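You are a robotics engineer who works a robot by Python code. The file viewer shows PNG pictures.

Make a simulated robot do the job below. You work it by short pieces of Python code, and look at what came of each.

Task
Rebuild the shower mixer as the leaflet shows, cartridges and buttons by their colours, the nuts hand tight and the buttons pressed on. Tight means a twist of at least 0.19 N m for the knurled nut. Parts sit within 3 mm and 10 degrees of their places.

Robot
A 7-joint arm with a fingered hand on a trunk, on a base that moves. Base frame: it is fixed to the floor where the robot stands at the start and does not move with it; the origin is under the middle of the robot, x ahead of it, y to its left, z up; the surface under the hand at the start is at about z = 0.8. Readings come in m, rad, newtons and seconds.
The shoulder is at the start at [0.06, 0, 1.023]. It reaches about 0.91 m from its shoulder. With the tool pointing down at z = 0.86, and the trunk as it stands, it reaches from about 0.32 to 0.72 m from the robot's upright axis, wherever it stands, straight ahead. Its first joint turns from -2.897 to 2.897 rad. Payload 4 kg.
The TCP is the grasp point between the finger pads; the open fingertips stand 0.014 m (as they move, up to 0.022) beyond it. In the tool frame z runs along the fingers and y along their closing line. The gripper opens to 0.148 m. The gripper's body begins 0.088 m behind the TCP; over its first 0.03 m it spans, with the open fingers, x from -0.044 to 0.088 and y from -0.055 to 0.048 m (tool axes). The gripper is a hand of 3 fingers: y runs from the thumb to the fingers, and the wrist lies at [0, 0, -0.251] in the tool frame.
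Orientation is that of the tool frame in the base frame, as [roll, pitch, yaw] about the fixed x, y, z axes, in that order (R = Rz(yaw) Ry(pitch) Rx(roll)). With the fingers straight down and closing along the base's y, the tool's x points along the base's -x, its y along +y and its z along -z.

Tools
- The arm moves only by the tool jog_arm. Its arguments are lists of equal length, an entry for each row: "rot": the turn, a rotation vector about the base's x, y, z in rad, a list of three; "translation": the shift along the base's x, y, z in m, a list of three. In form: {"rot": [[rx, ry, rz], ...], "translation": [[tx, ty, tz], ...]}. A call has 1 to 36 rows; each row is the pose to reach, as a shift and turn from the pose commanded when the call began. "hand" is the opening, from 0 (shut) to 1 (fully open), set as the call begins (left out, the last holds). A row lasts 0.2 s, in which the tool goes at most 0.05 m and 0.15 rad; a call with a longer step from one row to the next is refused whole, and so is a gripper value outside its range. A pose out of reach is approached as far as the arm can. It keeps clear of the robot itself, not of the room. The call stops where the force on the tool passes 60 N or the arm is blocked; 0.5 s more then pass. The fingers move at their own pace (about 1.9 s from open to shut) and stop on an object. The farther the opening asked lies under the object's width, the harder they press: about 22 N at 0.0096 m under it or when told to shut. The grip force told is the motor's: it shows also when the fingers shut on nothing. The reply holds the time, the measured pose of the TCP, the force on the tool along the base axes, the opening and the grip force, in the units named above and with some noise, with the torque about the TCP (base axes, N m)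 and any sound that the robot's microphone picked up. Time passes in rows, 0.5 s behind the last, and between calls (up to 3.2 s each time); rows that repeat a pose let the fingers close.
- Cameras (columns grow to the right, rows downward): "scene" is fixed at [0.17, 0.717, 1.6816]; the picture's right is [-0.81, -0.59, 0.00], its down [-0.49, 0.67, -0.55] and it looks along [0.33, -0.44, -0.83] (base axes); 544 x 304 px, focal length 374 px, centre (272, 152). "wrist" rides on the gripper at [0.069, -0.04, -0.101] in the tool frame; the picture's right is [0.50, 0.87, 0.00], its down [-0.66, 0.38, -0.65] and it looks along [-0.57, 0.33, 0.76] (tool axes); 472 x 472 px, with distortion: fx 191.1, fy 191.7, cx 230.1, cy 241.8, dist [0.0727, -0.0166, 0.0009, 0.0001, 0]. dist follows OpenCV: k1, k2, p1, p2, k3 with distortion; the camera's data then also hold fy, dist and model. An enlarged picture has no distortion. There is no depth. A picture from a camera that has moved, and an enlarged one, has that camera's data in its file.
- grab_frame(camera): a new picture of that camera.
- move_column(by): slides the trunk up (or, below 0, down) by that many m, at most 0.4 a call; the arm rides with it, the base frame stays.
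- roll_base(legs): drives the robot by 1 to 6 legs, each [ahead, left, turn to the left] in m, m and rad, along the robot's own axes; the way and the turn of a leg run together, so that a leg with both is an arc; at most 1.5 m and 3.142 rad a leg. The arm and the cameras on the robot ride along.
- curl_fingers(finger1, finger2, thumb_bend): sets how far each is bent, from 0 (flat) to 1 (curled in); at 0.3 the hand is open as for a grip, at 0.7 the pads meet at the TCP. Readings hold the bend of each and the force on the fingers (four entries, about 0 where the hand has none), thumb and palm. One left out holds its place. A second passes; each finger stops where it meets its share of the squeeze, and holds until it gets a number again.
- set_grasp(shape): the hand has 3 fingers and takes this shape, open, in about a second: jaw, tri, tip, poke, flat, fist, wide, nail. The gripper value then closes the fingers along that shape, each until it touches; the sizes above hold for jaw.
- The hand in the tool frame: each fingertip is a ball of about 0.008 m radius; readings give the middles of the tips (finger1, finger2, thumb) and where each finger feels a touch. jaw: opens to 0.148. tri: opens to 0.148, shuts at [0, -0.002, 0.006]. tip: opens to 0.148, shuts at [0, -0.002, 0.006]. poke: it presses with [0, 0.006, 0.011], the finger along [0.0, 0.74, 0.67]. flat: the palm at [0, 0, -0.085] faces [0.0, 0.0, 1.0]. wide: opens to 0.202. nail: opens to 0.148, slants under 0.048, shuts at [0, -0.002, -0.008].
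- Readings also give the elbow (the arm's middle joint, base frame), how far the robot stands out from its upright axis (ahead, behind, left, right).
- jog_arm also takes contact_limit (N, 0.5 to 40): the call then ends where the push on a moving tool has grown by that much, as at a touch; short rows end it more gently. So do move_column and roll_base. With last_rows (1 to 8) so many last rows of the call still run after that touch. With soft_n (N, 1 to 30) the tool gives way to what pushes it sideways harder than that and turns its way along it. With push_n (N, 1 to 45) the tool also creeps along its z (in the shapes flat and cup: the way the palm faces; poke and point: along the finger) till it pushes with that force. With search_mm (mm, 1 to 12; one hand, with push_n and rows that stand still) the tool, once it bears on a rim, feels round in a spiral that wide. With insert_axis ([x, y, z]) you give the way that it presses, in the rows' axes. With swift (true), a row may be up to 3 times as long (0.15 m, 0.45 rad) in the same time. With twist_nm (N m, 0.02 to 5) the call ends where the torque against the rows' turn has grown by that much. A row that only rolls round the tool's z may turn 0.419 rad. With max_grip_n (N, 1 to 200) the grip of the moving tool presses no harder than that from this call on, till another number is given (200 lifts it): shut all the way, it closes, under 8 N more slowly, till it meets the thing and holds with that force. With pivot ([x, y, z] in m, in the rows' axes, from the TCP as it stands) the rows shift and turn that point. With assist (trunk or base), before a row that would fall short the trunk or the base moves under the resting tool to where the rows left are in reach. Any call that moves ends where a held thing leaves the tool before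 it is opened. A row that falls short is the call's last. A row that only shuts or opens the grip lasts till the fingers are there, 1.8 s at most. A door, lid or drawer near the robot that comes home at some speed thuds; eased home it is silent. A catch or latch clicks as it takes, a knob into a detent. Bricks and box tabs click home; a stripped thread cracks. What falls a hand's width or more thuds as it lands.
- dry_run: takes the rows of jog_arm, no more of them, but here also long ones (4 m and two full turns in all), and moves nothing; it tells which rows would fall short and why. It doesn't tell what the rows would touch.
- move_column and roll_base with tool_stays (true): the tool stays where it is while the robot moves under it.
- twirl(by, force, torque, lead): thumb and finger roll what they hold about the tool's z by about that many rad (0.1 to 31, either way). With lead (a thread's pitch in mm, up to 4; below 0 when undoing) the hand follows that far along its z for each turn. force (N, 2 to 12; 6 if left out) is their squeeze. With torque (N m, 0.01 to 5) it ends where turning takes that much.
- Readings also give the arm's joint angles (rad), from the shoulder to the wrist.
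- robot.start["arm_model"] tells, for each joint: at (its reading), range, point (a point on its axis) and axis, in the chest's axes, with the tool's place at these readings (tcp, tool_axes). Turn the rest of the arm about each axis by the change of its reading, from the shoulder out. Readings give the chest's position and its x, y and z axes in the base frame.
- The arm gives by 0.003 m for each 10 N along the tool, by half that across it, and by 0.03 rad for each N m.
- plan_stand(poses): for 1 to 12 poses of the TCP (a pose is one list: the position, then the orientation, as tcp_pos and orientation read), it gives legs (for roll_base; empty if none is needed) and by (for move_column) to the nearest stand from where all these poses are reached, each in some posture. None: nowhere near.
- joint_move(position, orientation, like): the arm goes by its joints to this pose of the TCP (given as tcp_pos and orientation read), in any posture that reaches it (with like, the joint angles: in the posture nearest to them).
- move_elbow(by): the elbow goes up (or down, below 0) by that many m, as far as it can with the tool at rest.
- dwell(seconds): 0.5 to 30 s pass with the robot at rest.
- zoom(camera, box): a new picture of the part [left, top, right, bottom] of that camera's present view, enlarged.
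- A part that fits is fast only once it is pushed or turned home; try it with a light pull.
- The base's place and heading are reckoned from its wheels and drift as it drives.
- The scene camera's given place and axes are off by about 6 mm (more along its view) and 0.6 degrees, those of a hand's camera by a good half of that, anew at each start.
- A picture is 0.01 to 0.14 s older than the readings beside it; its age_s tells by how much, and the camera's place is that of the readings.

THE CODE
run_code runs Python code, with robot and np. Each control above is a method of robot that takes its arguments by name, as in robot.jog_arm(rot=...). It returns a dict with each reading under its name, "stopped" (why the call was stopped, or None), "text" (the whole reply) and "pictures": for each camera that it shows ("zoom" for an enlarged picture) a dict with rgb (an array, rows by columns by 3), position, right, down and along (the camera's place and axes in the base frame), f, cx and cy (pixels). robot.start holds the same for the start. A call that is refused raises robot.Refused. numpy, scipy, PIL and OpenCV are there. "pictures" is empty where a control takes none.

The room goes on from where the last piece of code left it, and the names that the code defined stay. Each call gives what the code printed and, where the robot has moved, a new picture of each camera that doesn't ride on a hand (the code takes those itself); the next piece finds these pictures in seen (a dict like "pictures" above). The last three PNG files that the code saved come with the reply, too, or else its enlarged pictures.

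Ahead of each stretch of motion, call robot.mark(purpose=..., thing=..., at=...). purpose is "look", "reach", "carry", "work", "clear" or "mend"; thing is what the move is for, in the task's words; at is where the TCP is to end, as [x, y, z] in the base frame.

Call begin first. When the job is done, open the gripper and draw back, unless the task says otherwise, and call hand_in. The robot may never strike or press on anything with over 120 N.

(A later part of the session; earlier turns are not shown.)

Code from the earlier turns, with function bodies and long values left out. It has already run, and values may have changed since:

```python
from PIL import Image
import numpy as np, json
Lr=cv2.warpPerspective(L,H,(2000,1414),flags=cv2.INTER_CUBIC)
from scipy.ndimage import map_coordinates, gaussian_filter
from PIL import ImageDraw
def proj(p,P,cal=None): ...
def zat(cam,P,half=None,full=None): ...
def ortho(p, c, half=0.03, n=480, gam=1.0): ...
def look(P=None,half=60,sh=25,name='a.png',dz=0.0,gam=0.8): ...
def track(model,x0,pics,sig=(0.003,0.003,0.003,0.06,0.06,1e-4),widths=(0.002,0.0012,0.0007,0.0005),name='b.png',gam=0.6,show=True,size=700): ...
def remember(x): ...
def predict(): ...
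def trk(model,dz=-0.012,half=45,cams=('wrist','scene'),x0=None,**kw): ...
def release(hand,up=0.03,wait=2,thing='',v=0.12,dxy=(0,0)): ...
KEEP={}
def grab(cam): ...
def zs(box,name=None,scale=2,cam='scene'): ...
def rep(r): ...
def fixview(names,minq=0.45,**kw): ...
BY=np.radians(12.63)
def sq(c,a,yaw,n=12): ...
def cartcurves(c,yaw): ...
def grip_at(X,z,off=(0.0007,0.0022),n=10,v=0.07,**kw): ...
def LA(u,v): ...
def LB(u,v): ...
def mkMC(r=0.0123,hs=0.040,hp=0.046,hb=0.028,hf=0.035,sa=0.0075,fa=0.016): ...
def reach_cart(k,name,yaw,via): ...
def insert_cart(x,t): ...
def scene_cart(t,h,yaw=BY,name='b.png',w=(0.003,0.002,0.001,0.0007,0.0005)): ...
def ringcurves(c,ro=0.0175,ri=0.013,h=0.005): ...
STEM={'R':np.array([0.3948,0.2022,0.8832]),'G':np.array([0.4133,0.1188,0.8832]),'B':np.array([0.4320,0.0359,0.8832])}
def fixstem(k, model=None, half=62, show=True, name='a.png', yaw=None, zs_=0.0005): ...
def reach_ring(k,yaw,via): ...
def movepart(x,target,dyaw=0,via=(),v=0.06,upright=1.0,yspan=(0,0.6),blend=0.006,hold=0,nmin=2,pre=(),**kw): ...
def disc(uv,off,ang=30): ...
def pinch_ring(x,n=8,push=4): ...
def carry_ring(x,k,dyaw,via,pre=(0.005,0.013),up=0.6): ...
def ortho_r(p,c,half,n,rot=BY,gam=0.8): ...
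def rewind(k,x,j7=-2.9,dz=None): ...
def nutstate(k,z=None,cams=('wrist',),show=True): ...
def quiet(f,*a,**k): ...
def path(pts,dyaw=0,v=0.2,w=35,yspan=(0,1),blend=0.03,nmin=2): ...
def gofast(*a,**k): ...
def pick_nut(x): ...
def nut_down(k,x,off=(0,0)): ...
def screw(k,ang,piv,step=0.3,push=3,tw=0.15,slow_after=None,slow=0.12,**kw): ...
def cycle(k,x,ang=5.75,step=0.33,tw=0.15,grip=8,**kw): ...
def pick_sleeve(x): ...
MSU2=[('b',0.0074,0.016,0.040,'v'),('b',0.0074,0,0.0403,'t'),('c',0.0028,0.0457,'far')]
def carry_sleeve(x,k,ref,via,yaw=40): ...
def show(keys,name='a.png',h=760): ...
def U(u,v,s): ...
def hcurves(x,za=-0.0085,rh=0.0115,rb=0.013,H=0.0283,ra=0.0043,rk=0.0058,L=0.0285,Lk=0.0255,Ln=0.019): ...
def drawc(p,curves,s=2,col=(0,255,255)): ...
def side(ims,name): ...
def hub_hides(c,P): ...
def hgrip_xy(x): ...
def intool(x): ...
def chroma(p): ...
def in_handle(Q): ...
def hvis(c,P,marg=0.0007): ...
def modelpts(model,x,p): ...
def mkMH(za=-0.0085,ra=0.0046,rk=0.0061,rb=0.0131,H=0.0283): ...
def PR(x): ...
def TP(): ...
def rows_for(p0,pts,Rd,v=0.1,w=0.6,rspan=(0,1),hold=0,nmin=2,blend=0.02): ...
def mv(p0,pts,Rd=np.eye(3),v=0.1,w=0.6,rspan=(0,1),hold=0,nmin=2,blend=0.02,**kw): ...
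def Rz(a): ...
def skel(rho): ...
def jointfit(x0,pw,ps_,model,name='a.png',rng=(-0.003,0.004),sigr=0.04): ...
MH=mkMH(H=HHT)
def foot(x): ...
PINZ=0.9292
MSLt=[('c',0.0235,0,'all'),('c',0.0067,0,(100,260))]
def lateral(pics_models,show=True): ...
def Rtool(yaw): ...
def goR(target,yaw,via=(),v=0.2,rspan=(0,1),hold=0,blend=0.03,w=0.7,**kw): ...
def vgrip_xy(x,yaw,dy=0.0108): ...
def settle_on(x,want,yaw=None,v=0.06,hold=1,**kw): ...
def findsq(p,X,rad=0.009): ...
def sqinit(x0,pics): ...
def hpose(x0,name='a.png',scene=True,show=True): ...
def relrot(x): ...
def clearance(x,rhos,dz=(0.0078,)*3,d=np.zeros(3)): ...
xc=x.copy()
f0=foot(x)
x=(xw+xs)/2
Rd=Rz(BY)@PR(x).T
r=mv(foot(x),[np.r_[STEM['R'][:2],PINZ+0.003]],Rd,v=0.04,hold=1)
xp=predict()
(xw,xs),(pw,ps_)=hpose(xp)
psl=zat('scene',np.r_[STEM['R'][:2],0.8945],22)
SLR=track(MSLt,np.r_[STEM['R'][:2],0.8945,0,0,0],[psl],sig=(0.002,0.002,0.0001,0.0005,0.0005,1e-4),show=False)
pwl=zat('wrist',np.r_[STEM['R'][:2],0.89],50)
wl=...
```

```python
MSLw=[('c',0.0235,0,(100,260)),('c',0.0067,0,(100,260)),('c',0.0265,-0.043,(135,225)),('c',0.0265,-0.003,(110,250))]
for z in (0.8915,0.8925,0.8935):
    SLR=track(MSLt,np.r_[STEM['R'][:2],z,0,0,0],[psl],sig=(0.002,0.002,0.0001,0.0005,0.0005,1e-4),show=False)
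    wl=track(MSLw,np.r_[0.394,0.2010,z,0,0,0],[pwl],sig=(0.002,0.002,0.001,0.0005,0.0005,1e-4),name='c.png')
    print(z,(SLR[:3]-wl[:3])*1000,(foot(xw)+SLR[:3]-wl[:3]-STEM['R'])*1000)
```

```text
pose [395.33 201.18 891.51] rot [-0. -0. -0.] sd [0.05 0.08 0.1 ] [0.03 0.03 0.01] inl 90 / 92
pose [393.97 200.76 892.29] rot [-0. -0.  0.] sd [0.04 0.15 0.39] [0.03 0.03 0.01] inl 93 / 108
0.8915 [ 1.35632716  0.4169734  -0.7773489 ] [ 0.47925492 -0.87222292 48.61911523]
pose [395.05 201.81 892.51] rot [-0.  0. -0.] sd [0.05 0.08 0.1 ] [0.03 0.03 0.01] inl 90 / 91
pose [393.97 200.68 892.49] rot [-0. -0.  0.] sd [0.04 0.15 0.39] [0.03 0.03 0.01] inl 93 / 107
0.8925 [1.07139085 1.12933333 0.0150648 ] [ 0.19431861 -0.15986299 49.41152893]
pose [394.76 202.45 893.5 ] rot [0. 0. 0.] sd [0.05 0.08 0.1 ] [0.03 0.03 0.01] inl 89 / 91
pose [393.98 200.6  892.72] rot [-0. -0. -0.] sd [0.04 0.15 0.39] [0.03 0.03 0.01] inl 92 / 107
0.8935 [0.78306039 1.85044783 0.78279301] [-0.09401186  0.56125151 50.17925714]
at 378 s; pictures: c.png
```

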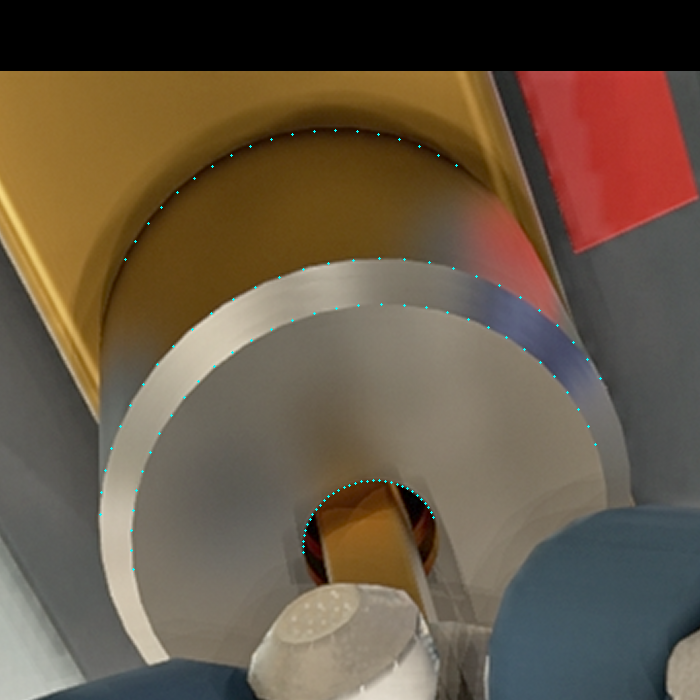

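```python
f0=np.r_[STEM['R'][:2]+[0.00025,-0.0005],0.9327]
remember(xw)
r=mv(f0,[np.r_[STEM['R'][:2],0.9305],np.r_[STEM['R'][:2],0.8928]],v=0.018,blend=0.0005,contact_limit=2)
xp=predict(); print((foot(xp)-STEM['R'])*1000)
pw=zat('wrist',xp[:3]-[0,0,0.012],80); ps_=zat('scene',xp[:3]-[0,0,0.012],24)
xs=track(MH,xp,[ps_],sig=(0.001,0.001,0.004,0.04,0.04,0.04),widths=(0.002,0.0012,0.0007,0.0005,0.0004),name='a.png')
side([drawc(pw,[],2),drawc(ps_,[],3).crop((350,0,1300,912))],'b.png')
```

```text
t 380.9 P [406.8 193.4 921.9] yaw 49.26 tilt [-5.55  0.93] F [0.0, -0.6, 0.8] T [-0.01, 0.0, 0.0] gap 0.0126 ff 3.8 [1.9, 2.6, 0.0, 0.0, 2.1, 0.1] j7 -1.834  
    touch: [[0.0136, 0.0108, 0.009], [-0.0155, 0.0096, 0.0075], [-0.0019, 0.0003, 0.0057]]
    joints allow a turn about the tool's z of: [5.061, -1.222]
[ 0.78272914  0.41352388 10.51661322]
pose [394.99 203.2  922.63] rot [ 0.12  0.2  13.04] sd [0.34 0.77 1.1 ] [0.39 0.2  0.17] inl 125 / 128
at 381 s; pictures: scene, a.png, b.png
```

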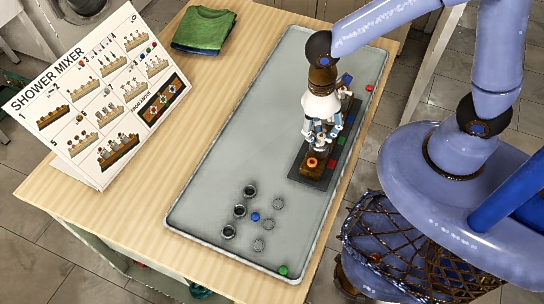

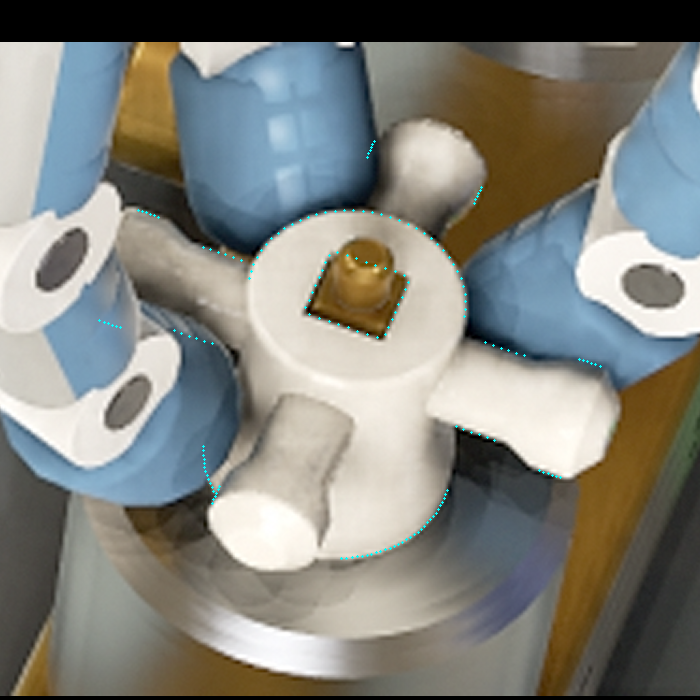

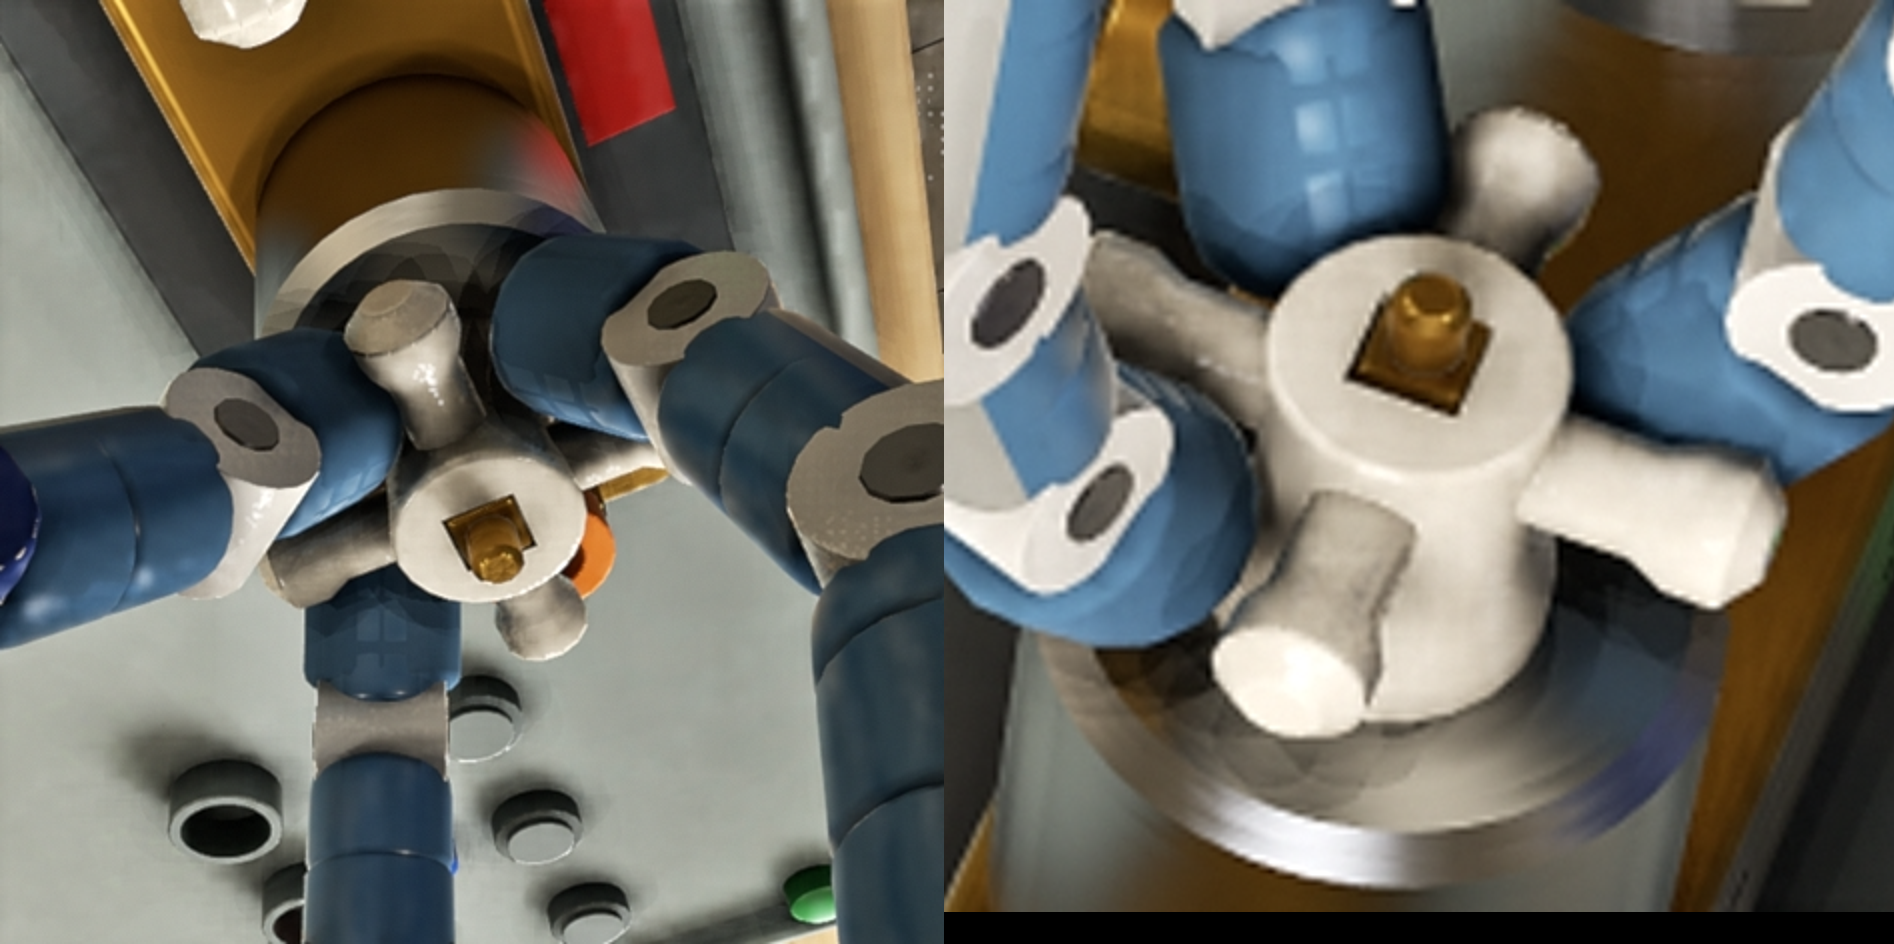

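```python
BT={'R':np.array([0.403,-0.117,0.812]),'B':np.array([0.426,0.441,0.812]),'G':np.array([0.294,0.507,0.812])}
for k in BT: KEEP['b'+k+'_s']=zat('scene',BT[k],12)
show(['bR_s','bB_s','bG_s'],'a.png',350)
ims=[]
for k in BT:
    p=zat('scene',BT[k],45); o=ortho(p,[BT[k][0],BT[k][1],0.812],half=0.07,n=560); ims.append(Image.fromarray(o))
side(ims,'b.png')
print(np.array(Lr).shape); Image.fromarray(np.array(Lr)).save('c.png')
```

```text
bR_s 1.1513157894736843 (626, 350)
bB_s 1.1513157894736843 (626, 350)
bG_s 1.1513157894736843 (626, 350)
(1414, 2000, 3)
at 381 s; pictures: a.png, b.png, c.png
```

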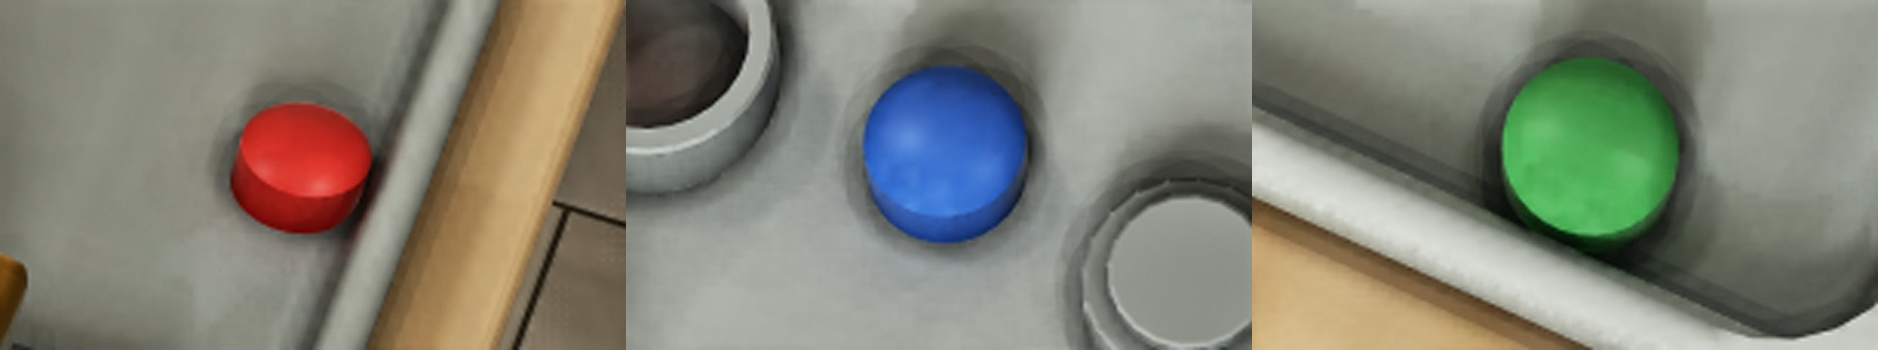

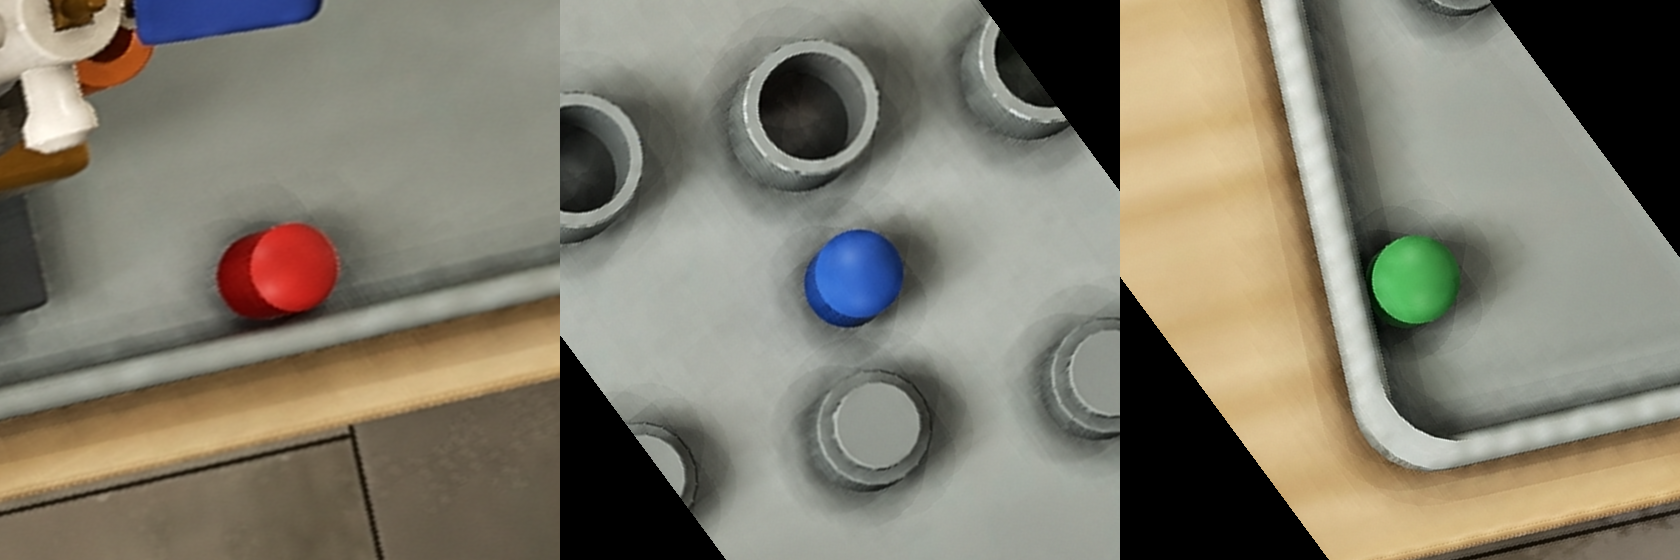

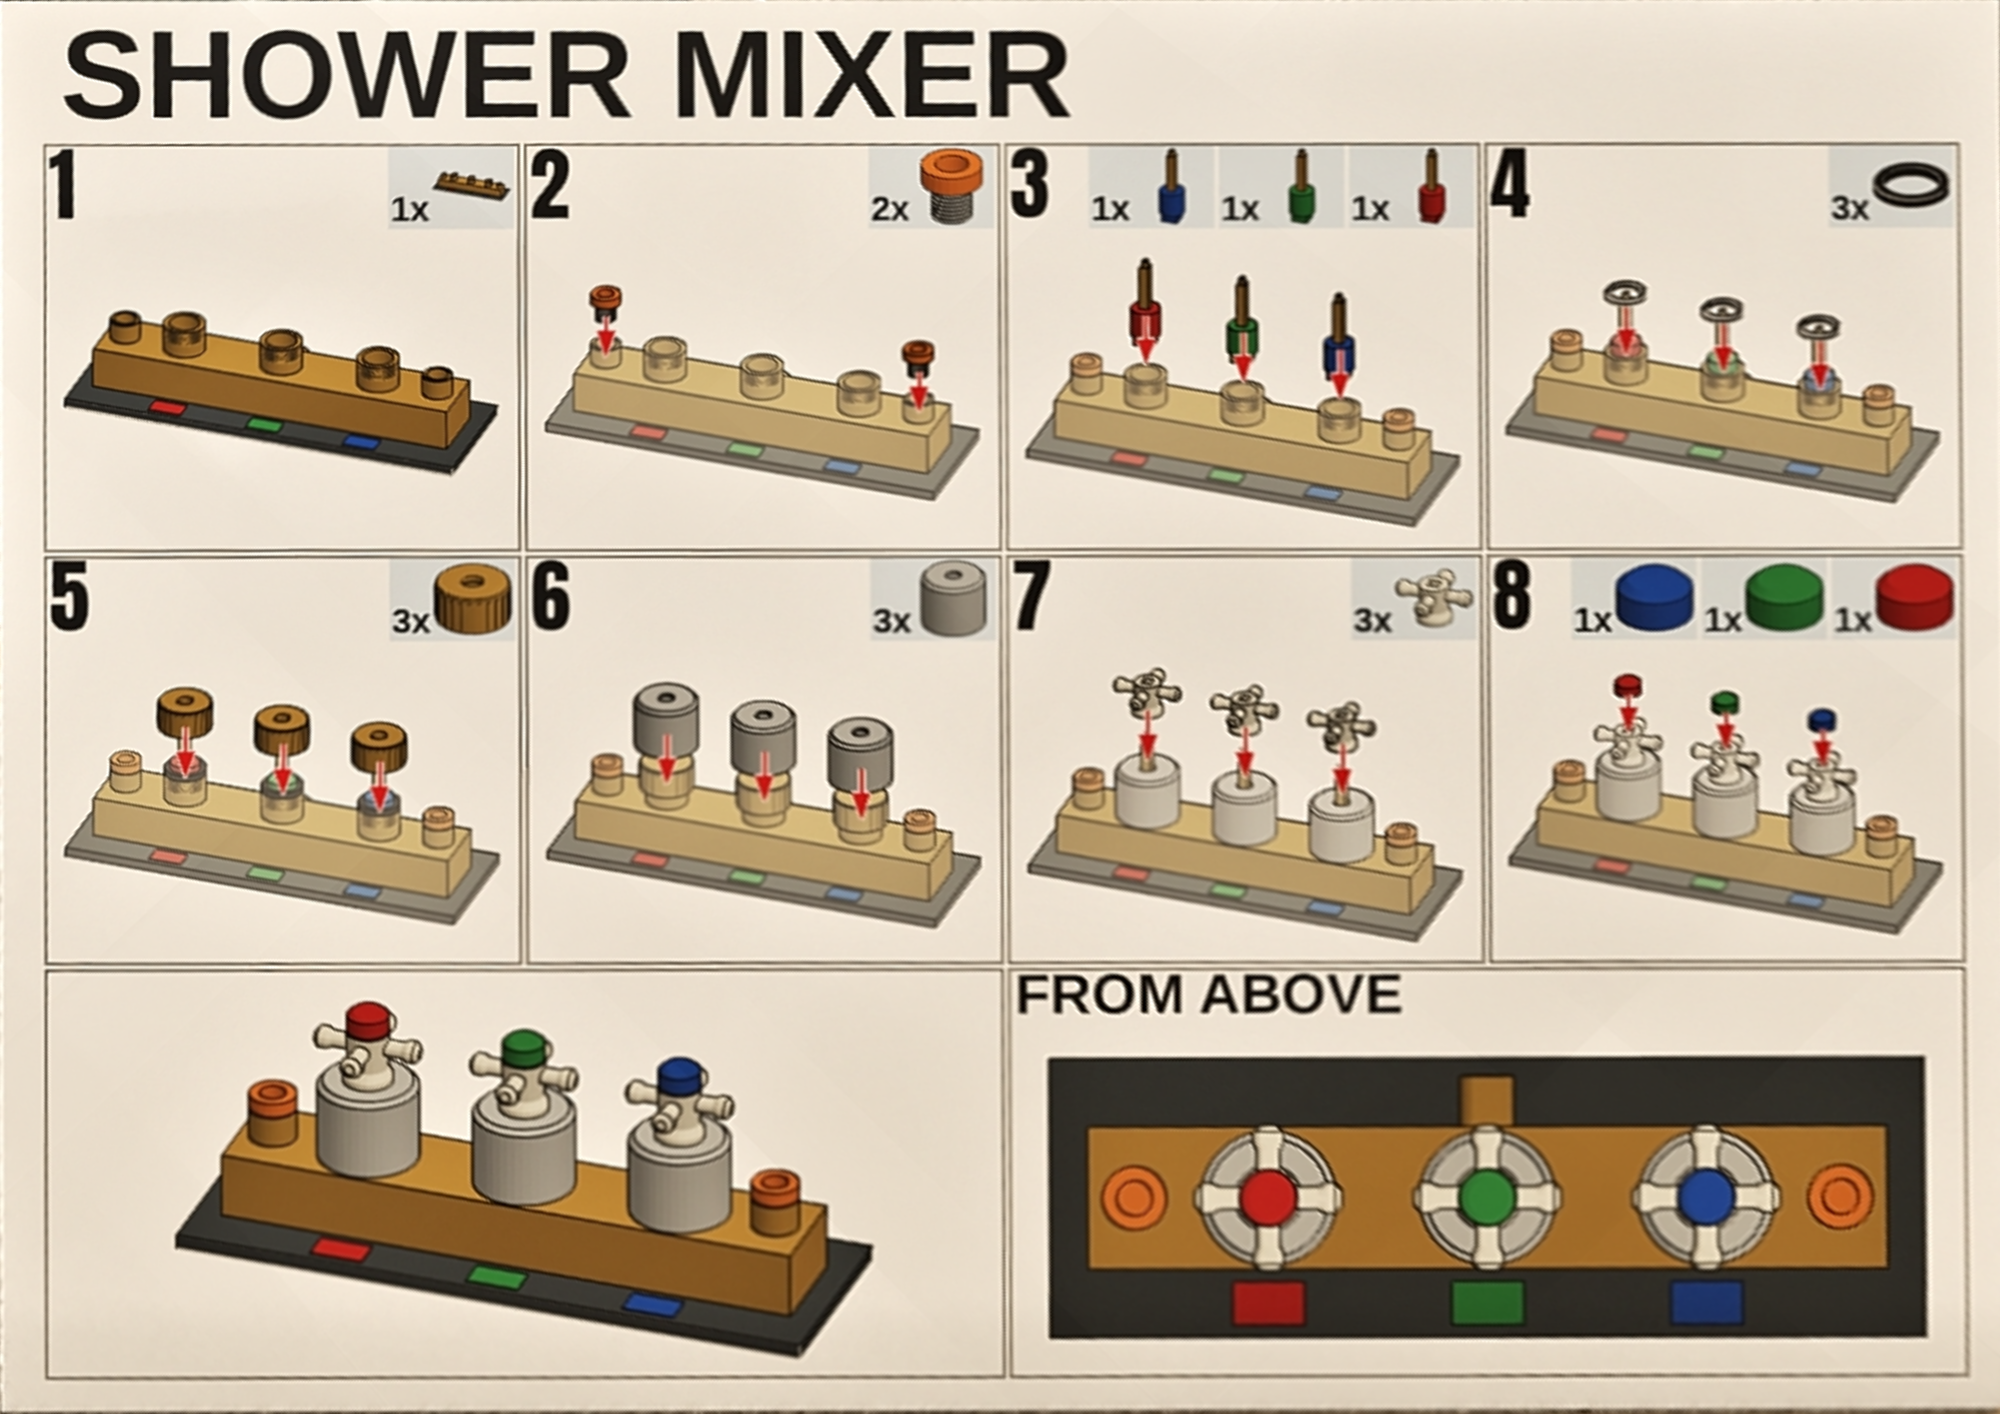

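```python
def mkMB(r=0.011,h=0.009): return [('c',r,0,(70,290)),('c',r,-h,(115,245))]
for r_,h_ in [(0.0108,0.009),(0.011,0.009),(0.011,0.0085)]:
    MB=mkMB(r_,h_)
    y=track(MB,np.r_[0.4055,-0.120,0.813,0,0,0],[KEEP['bR_w1'],KEEP['bR_s']],sig=(0.003,0.003,0.002,0.001,0.001,1e-4),widths=(0.003,0.002,0.001,0.0007,0.0005),name='a.png')
yB=track(MB,np.r_[0.4275,0.436,0.813,0,0,0],[KEEP['bB_s']],sig=(0.003,0.003,0.0002,0.001,0.001,1e-4),widths=(0.003,0.002,0.001,0.0007,0.0005),name='b.png')
yG=track(MB,np.r_[0.294,0.503,0.813,0,0,0],[KEEP['bG_s']],sig=(0.003,0.003,0.0002,0.001,0.001,1e-4),widths=(0.003,0.002,0.001,0.0007,0.0005),name='c.png')
```

```text
pose [ 406.26 -119.81  812.74] rot [ 0. -0. -0.] sd [0.05 0.04 0.06] [0.06 0.06 0.01] inl 84 / 101
pose [ 406.35 -119.68  813.01] rot [ 0. -0.  0.] sd [0.04 0.04 0.06] [0.06 0.06 0.01] inl 86 / 103
pose [ 406.28 -119.63  812.81] rot [-0. -0. -0.] sd [0.04 0.04 0.07] [0.06 0.06 0.01] inl 73 / 107
pose [427.23 436.57 813.  ] rot [0.01 0.01 0.  ] sd [0.08 0.08 0.2 ] [0.06 0.06 0.01] inl 67 / 69
pose [293.98 503.21 813.  ] rot [-0. -0. -0.] sd [0.06 0.07 0.2 ] [0.06 0.06 0.01] inl 45 / 52
at 381 s; pictures: a.png, b.png, c.png
```

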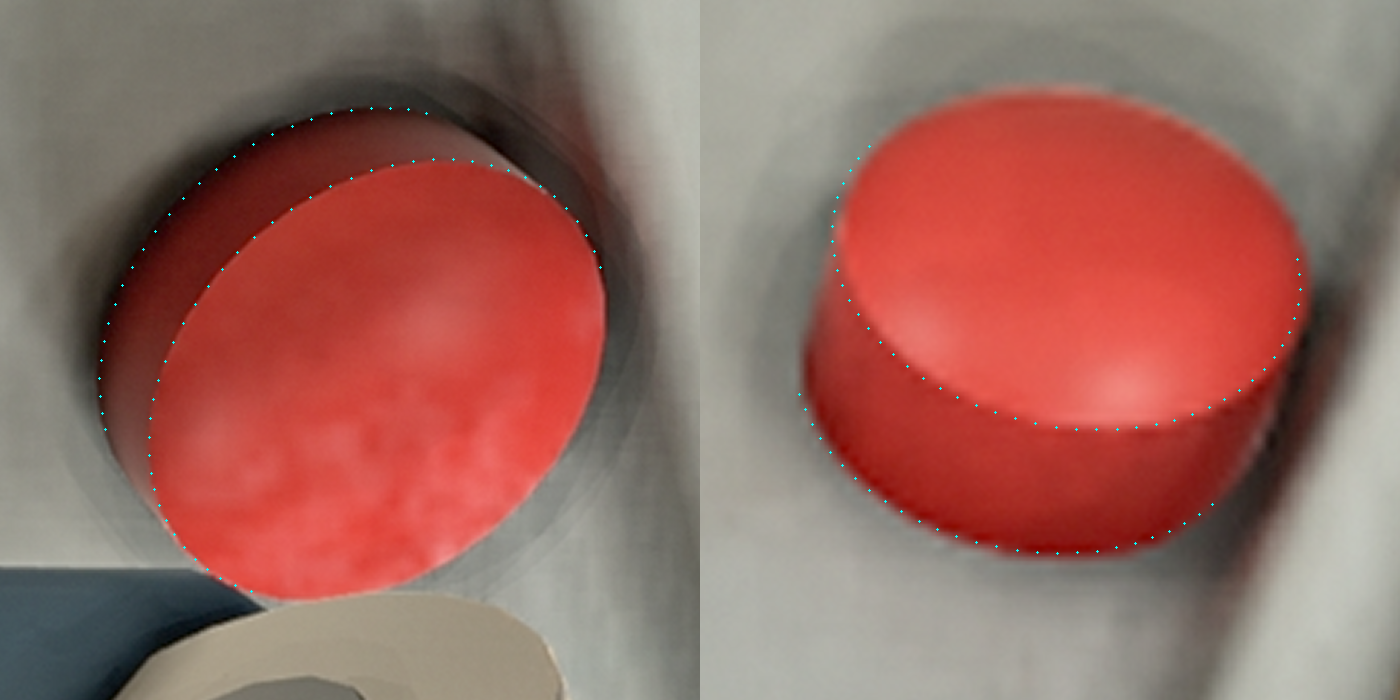

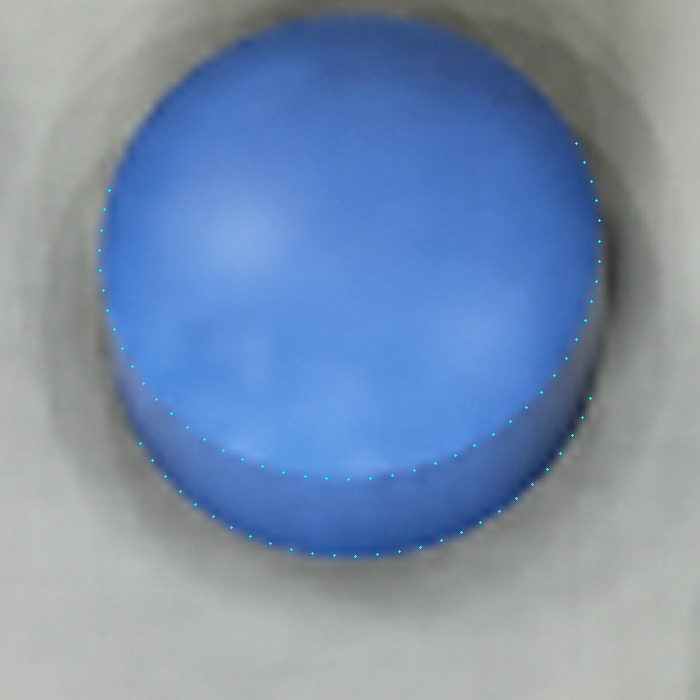

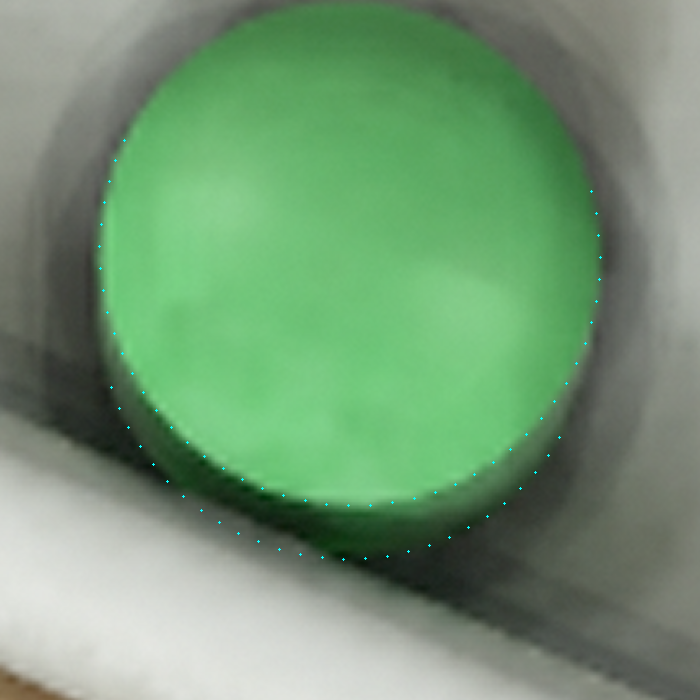

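```python
MB=mkMB(0.011,0.009)
BT={'R':np.r_[0.4062,-0.1197,0.813],'B':np.r_[0.4272,0.4366,0.813],'G':np.r_[0.2940,0.5032,0.813]}
def strip(p,c,ndir,z,s0=-0.012,s1=0.036,t0=-0.03,t1=0.03,k=12):
    n=np.array([np.cos(ndir),np.sin(ndir),0]); t=np.array([-n[1],n[0],0])
    S_,T_=np.meshgrid(np.arange(s0,s1,0.001/k),np.arange(t0,t1,0.001/k*2))
    X=np.r_[c[:2],z]+S_[...,None]*n+T_[...,None]*t
    uv=np.array(proj(p,X.reshape(-1,3)))
    uv=uv if uv.shape[-1]==2 else uv.T
    im=np.dstack([map_coordinates(p['rgb'][...,i].astype(float),[uv[:,1],uv[:,0]],order=1).reshape(S_.shape) for i in range(3)])
    a=Image.fromarray(np.clip(im,0,255).astype(np.uint8)); d=ImageDraw.Draw(a)
    for s in range(0,36,5): 
        u=(s*0.001-s0)*1000*k; d.line([u,0,u,14],fill=(255,0,255)); d.text((u+2,14),str(s),fill=(255,0,255))
    C=np.array(p['position'])-np.r_[c[:2],z]; d.text((4,a.size[1]-14),'z=%.0f cam n=%.0f h=%.0f'%(z*1000,C@n*1000,C[2]*1000),fill=(255,255,0))
    return a
pR=zat('scene',BT['R'],22); pG=zat('scene',BT['G'],28); pGw=zat('wrist',BT['G'],25)
nR=np.radians(192.63); nG=np.radians(102.63)
side([strip(KEEP['bR_w1'],BT['R'],nR,0.815),strip(KEEP['bR_w2'],BT['R'],nR,0.815),strip(pR,BT['R'],nR,0.815)],'a.png')
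side([strip(pG,BT['G'],nG,0.815),strip(pGw,BT['G'],nG,0.815),strip(KEEP['bG2'],BT['G'],nG,0.815)],'b.png')
show([pGw,'bG','bG2'],'c.png',600)
```

```text
1.271186440677966 (600, 600)
bG 1.271186440677966 (600, 600)
bG2 1.271186440677966 (600, 600)
at 381 s; pictures: a.png, b.png, c.png
```

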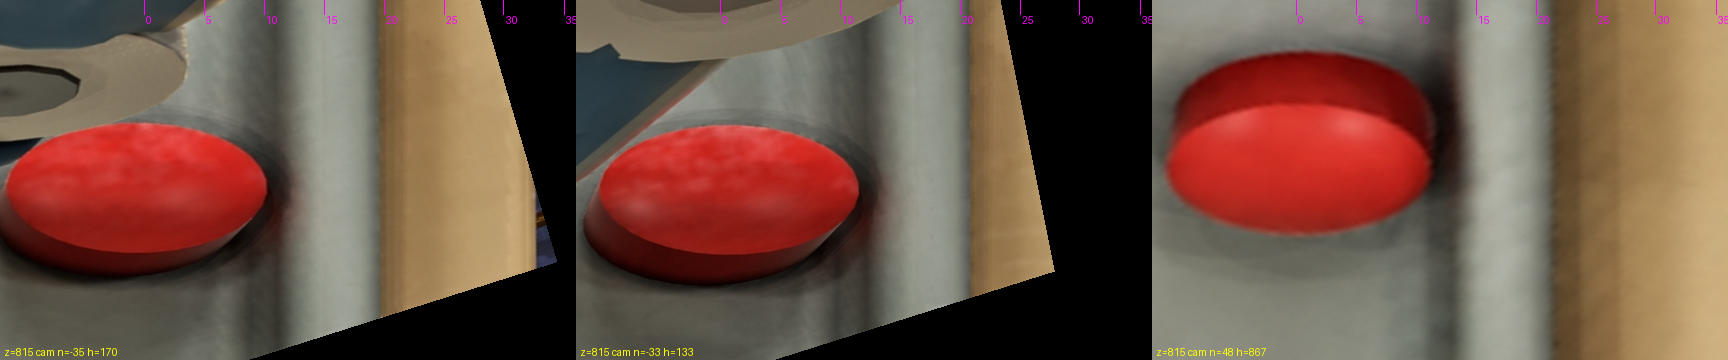

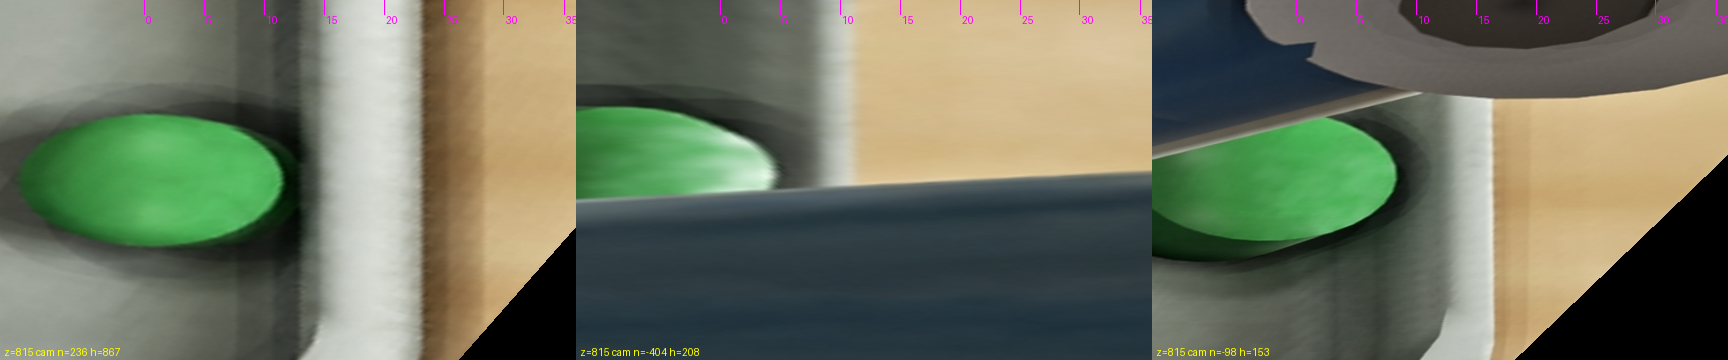

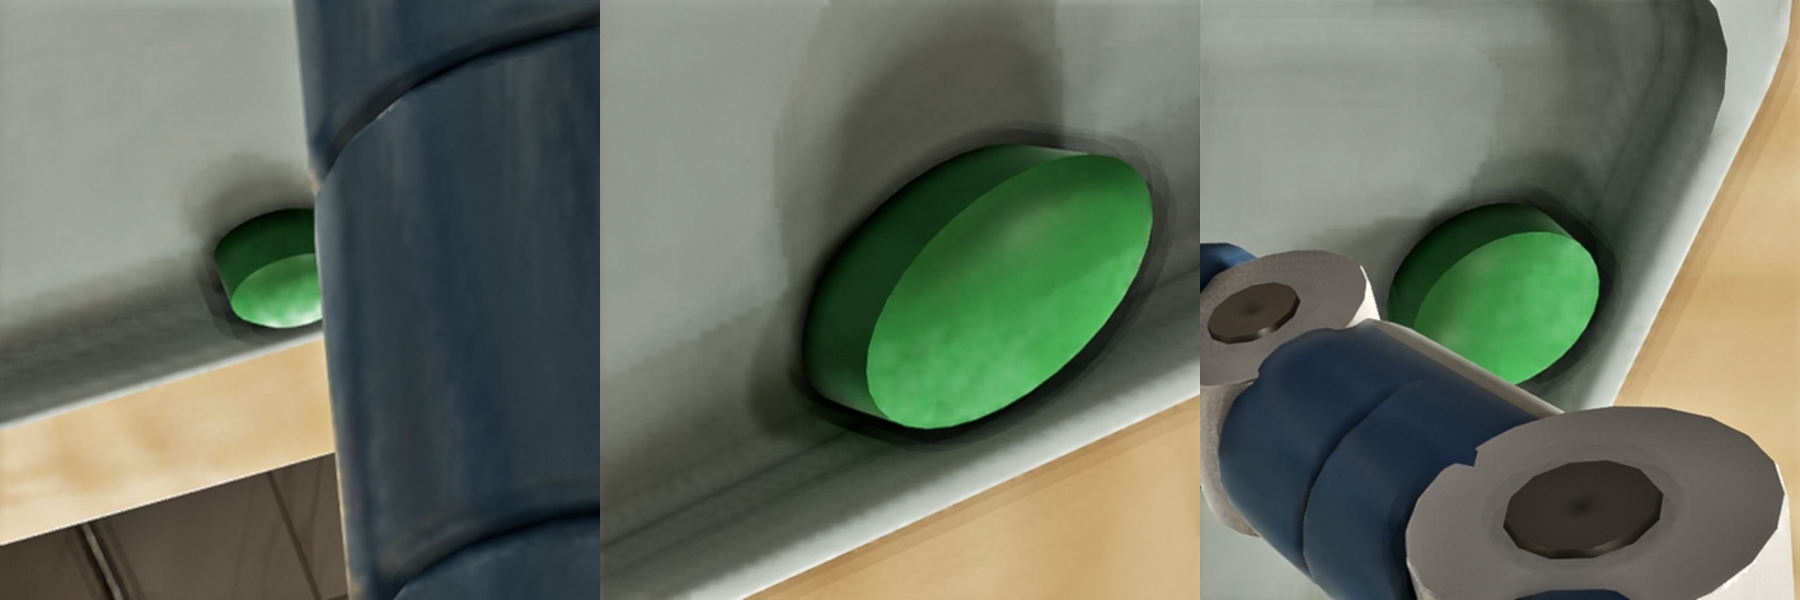

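```python
pB=zat('scene',BT['B'],30)
ho=track([('c',0.0172,0,'all'),('c',0.0135,0,'all')],np.r_[0.4675,0.4485,0.8175,0,0,0],[pB],sig=(0.003,0.003,0.0001,0.001,0.001,1e-4),name='a.png')
st=track([('c',0.011,0,'all'),('c',0.0135,-0.004,'all')],np.r_[0.3895,0.4325,0.815,0,0,0],[pB],sig=(0.003,0.003,0.0001,0.001,0.001,1e-4),name='b.png')
for o in (ho,st):
    d=o[:2]-BT['B'][:2]; print(np.linalg.norm(d)*1000,np.degrees(np.arctan2(d[1],d[0])))
OB=[(ho[:2],0.0175,0.8175),(st[:2],0.0138,0.812),(st[:2],0.0112,0.815)]
def fclear(c,yaw,rho,zc=0.812,rf=0.0085):
    m=9
    for a in np.radians(np.array([30,150,270])+yaw):
        e=np.array([np.cos(a),np.sin(a)]); s=np.linspace(0,0.016,9)
        for C,R_,zt in OB:
            dr=np.linalg.norm(c+np.outer(rho+s,e)-C,axis=1)-R_; dz=np.maximum(zc+s-zt,0)
            m=min(m,(np.where(dr>0,np.hypot(dr,dz),dz+np.minimum(dr,0)*(dz==0))-rf).min())
    return m
res=[]
for yaw in np.arange(-60,80,2.0):
    for dx in np.arange(-9,9.1,1):
        for dy in np.arange(-9,9.1,1):
            o=np.array([dx,dy])*0.001
            if np.linalg.norm(o)>0.0085: continue
            rc=[];ang=[]
            for a in np.radians(np.array([30,150,270])+yaw):
                e=np.array([np.cos(a),np.sin(a)]); al=-o@e; lat=e[0]*o[1]-e[1]*o[0]; rc.append(al+np.sqrt(0.019**2-lat**2))
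            rho=max(rc)+0.003
            res.append((min(fclear(BT['B'][:2]+o,yaw,rho),fclear(BT['B'][:2]+o,yaw,min(rc)))*1000,yaw,dx,dy,rho*1000))
res=np.array(res)
for lim in (0.1,3.1,5.1,8.6):
    s=res[np.hypot(res[:,2],res[:,3])<lim]
    for lo,hi in ((-60,-20),(-20,40),(40,80)):
        t=s[(s[:,1]>=lo)&(s[:,1]<hi)]; print(lim,np.round(t[np.argmax(t[:,0])],1))
side([strip(pG,BT['G'],nR,0.812,s0=-0.0,s1=0.05)],'c.png')
```

```text
pose [467.42 449.62 817.49] rot [0.   0.01 0.  ] sd [0.06 0.06 0.1 ] [0.06 0.06 0.01] inl 92 / 98
pose [388.49 432.78 815.  ] rot [0. 0. 0.] sd [0.06 0.07 0.1 ] [0.06 0.06 0.01] inl 61 / 72
42.279294981861845 17.934543275207304
38.8975391790391 -174.3610425285291
0.1 [  0.5 -50.    0.    0.   22. ]
0.1 [-4. 16.  0.  0. 22.]
0.1 [ 0.5 70.   0.   0.  22. ]
3.1 [  2.4 -50.    0.   -3.   24.9]
3.1 [-3.5 20.   2.   2.  23.5]
3.1 [ 2.4 70.   0.  -3.  24.9]
5.1 [  4.3 -50.    1.   -5.   27.1]
5.1 [-2.6 22.   3.   4.  24.1]
5.1 [ 4.3 70.   1.  -5.  27.1]
8.6 [  6.9 -50.    2.   -8.   30.2]
8.6 [-0.7 14.  -2.   8.  30.2]
8.6 [ 6.9 70.   2.  -8.  30.2]
at 381 s; pictures: a.png, b.png, c.png
```

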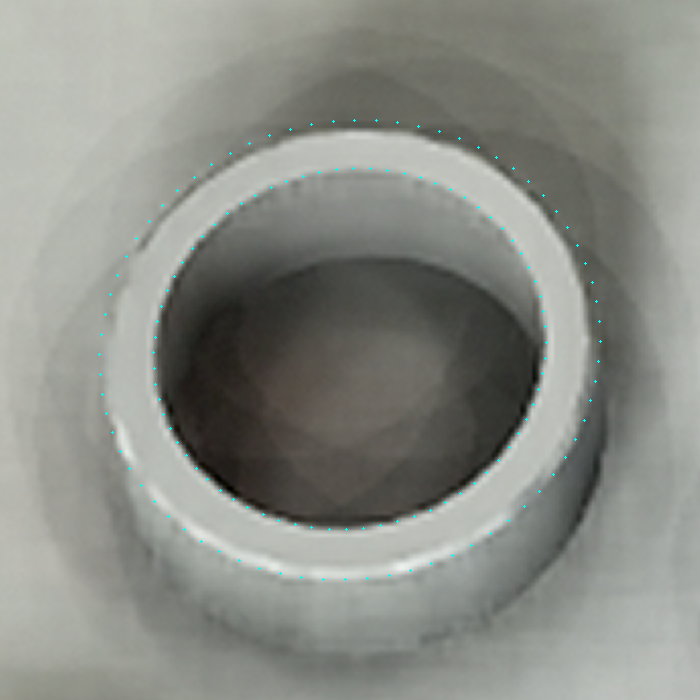

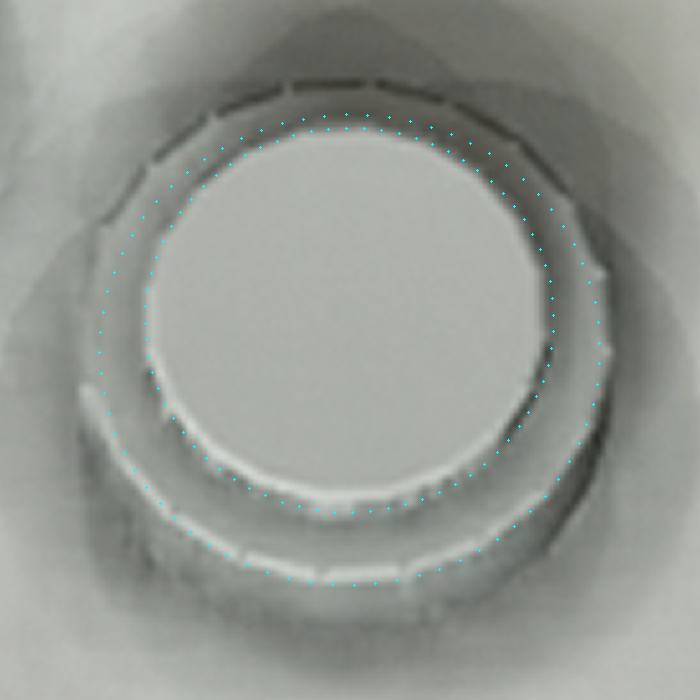

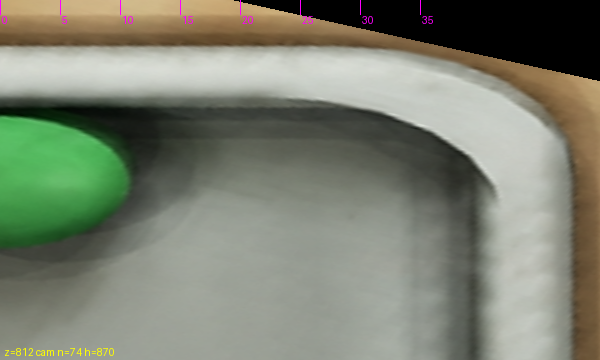

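```python
xw=trk(MH,dz=-0.01,half=75,x0=predict(),cams=('wrist',),sig=(0.002,0.002,0.002,0.02,0.02,0.05),show=False)
for r_ in [0.022,0.03,0.04]: print(r_,clearance(xw,(max(r_,0.022),max(r_,0.021),r_)))
P,R=TP()
robot.mark(purpose='clear',thing='third cross handle',at=[P[0],P[1],P[2]+0.04])
d=R@np.array([0,-0.001,0])
tr=[d*0.5,d,d,d,d+[0,0,0.008],d+[0,0,0.024],d+[0,0,0.040]]
r=robot.jog_arm(rot=[[0,0,0]]*len(tr),translation=np.array(tr).tolist(),hand=0.064/0.148); rep(r)
xg=trk(MH,dz=-0.01,half=60,x0=np.r_[STEM['R'][:2],0.9235,0,0,BY],cams=('wrist',),sig=(0.002,0.002,0.002,0.02,0.02,0.1),name='c.png')
g=BT['B'][:2]+[0.001,-0.005]
robot.mark(purpose='reach',thing='blue button',at=[g[0],g[1],0.821])
goR([g[0],g[1],0.845],70,via=[[0.42,0.36,0.945]],rspan=(0.05,0.8),hand=0.039/0.148,hold=1)
x=trk(MB,dz=-0.003,half=40,x0=np.r_[BT['B'],0,0,0],cams=('wrist',),sig=(0.002,0.002,0.001,0.002,0.002,1e-4))
look(x[:3],half=110,sh=35)
```

```text
pred [395.29 203.01 922.61] [-0.79 -0.57 12.01]
pose [395.44 202.85 922.77] rot [ 0.69  0.24 12.34] sd [0.06 0.4  0.46] [0.48 0.33 0.19] inl 101 / 119
in tool [ 0.25 14.84  0.41]
0.022 [ 1.1 -4.4  7.4]
0.03 [ 1.6  1.6 13.7]
0.04 [ 3.7  9.6 22.5]
t 383.9 P [405.2 193.1 961.2] yaw 49.39 tilt [-5.42  0.97] F [-0.8, 0.6, 0.0] T [-0.01, 0.03, -0.01] gap 0.0646 ff 0.1 [0.0, 0.0, 0.0, 0.0, 0.0, 0.0] j7 -1.866  
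    joints allow a turn about the tool's z of: [4.887, -1.222]
pred [394.8 202.2 923.5] [ 0.    0.   12.63]
pose [394.53 202.81 921.58] rot [ 0.77  0.16 12.79] sd [0.05 0.29 0.42] [0.38 0.17 0.11] inl 152 / 162
in tool [-2.43 11.11 40.62]
t 386.2 P [429.  432.7 843.8] yaw 70.04 tilt [-0.19 -0.13] F [-0.2, 0.5, 0.2] T [0.03, -0.01, 0.01] gap 0.0387 ff 0.1 [0.0, 0.0, 0.0, 0.1, 0.0, 0.0] j7 -1.583  
    joints allow a turn about the tool's z of: [5.411, -1.745]
pred [427.2 436.6 813. ] [0. 0. 0.]
pose [428.23 435.33 812.16] rot [-0.  0.  0.] sd [0.06 0.28 0.56] [0.11 0.11 0.01] inl 56 / 60
in tool [-2.34  1.59 31.6 ]
at 386 s; pictures: scene, c.png, b.png, a.png
```

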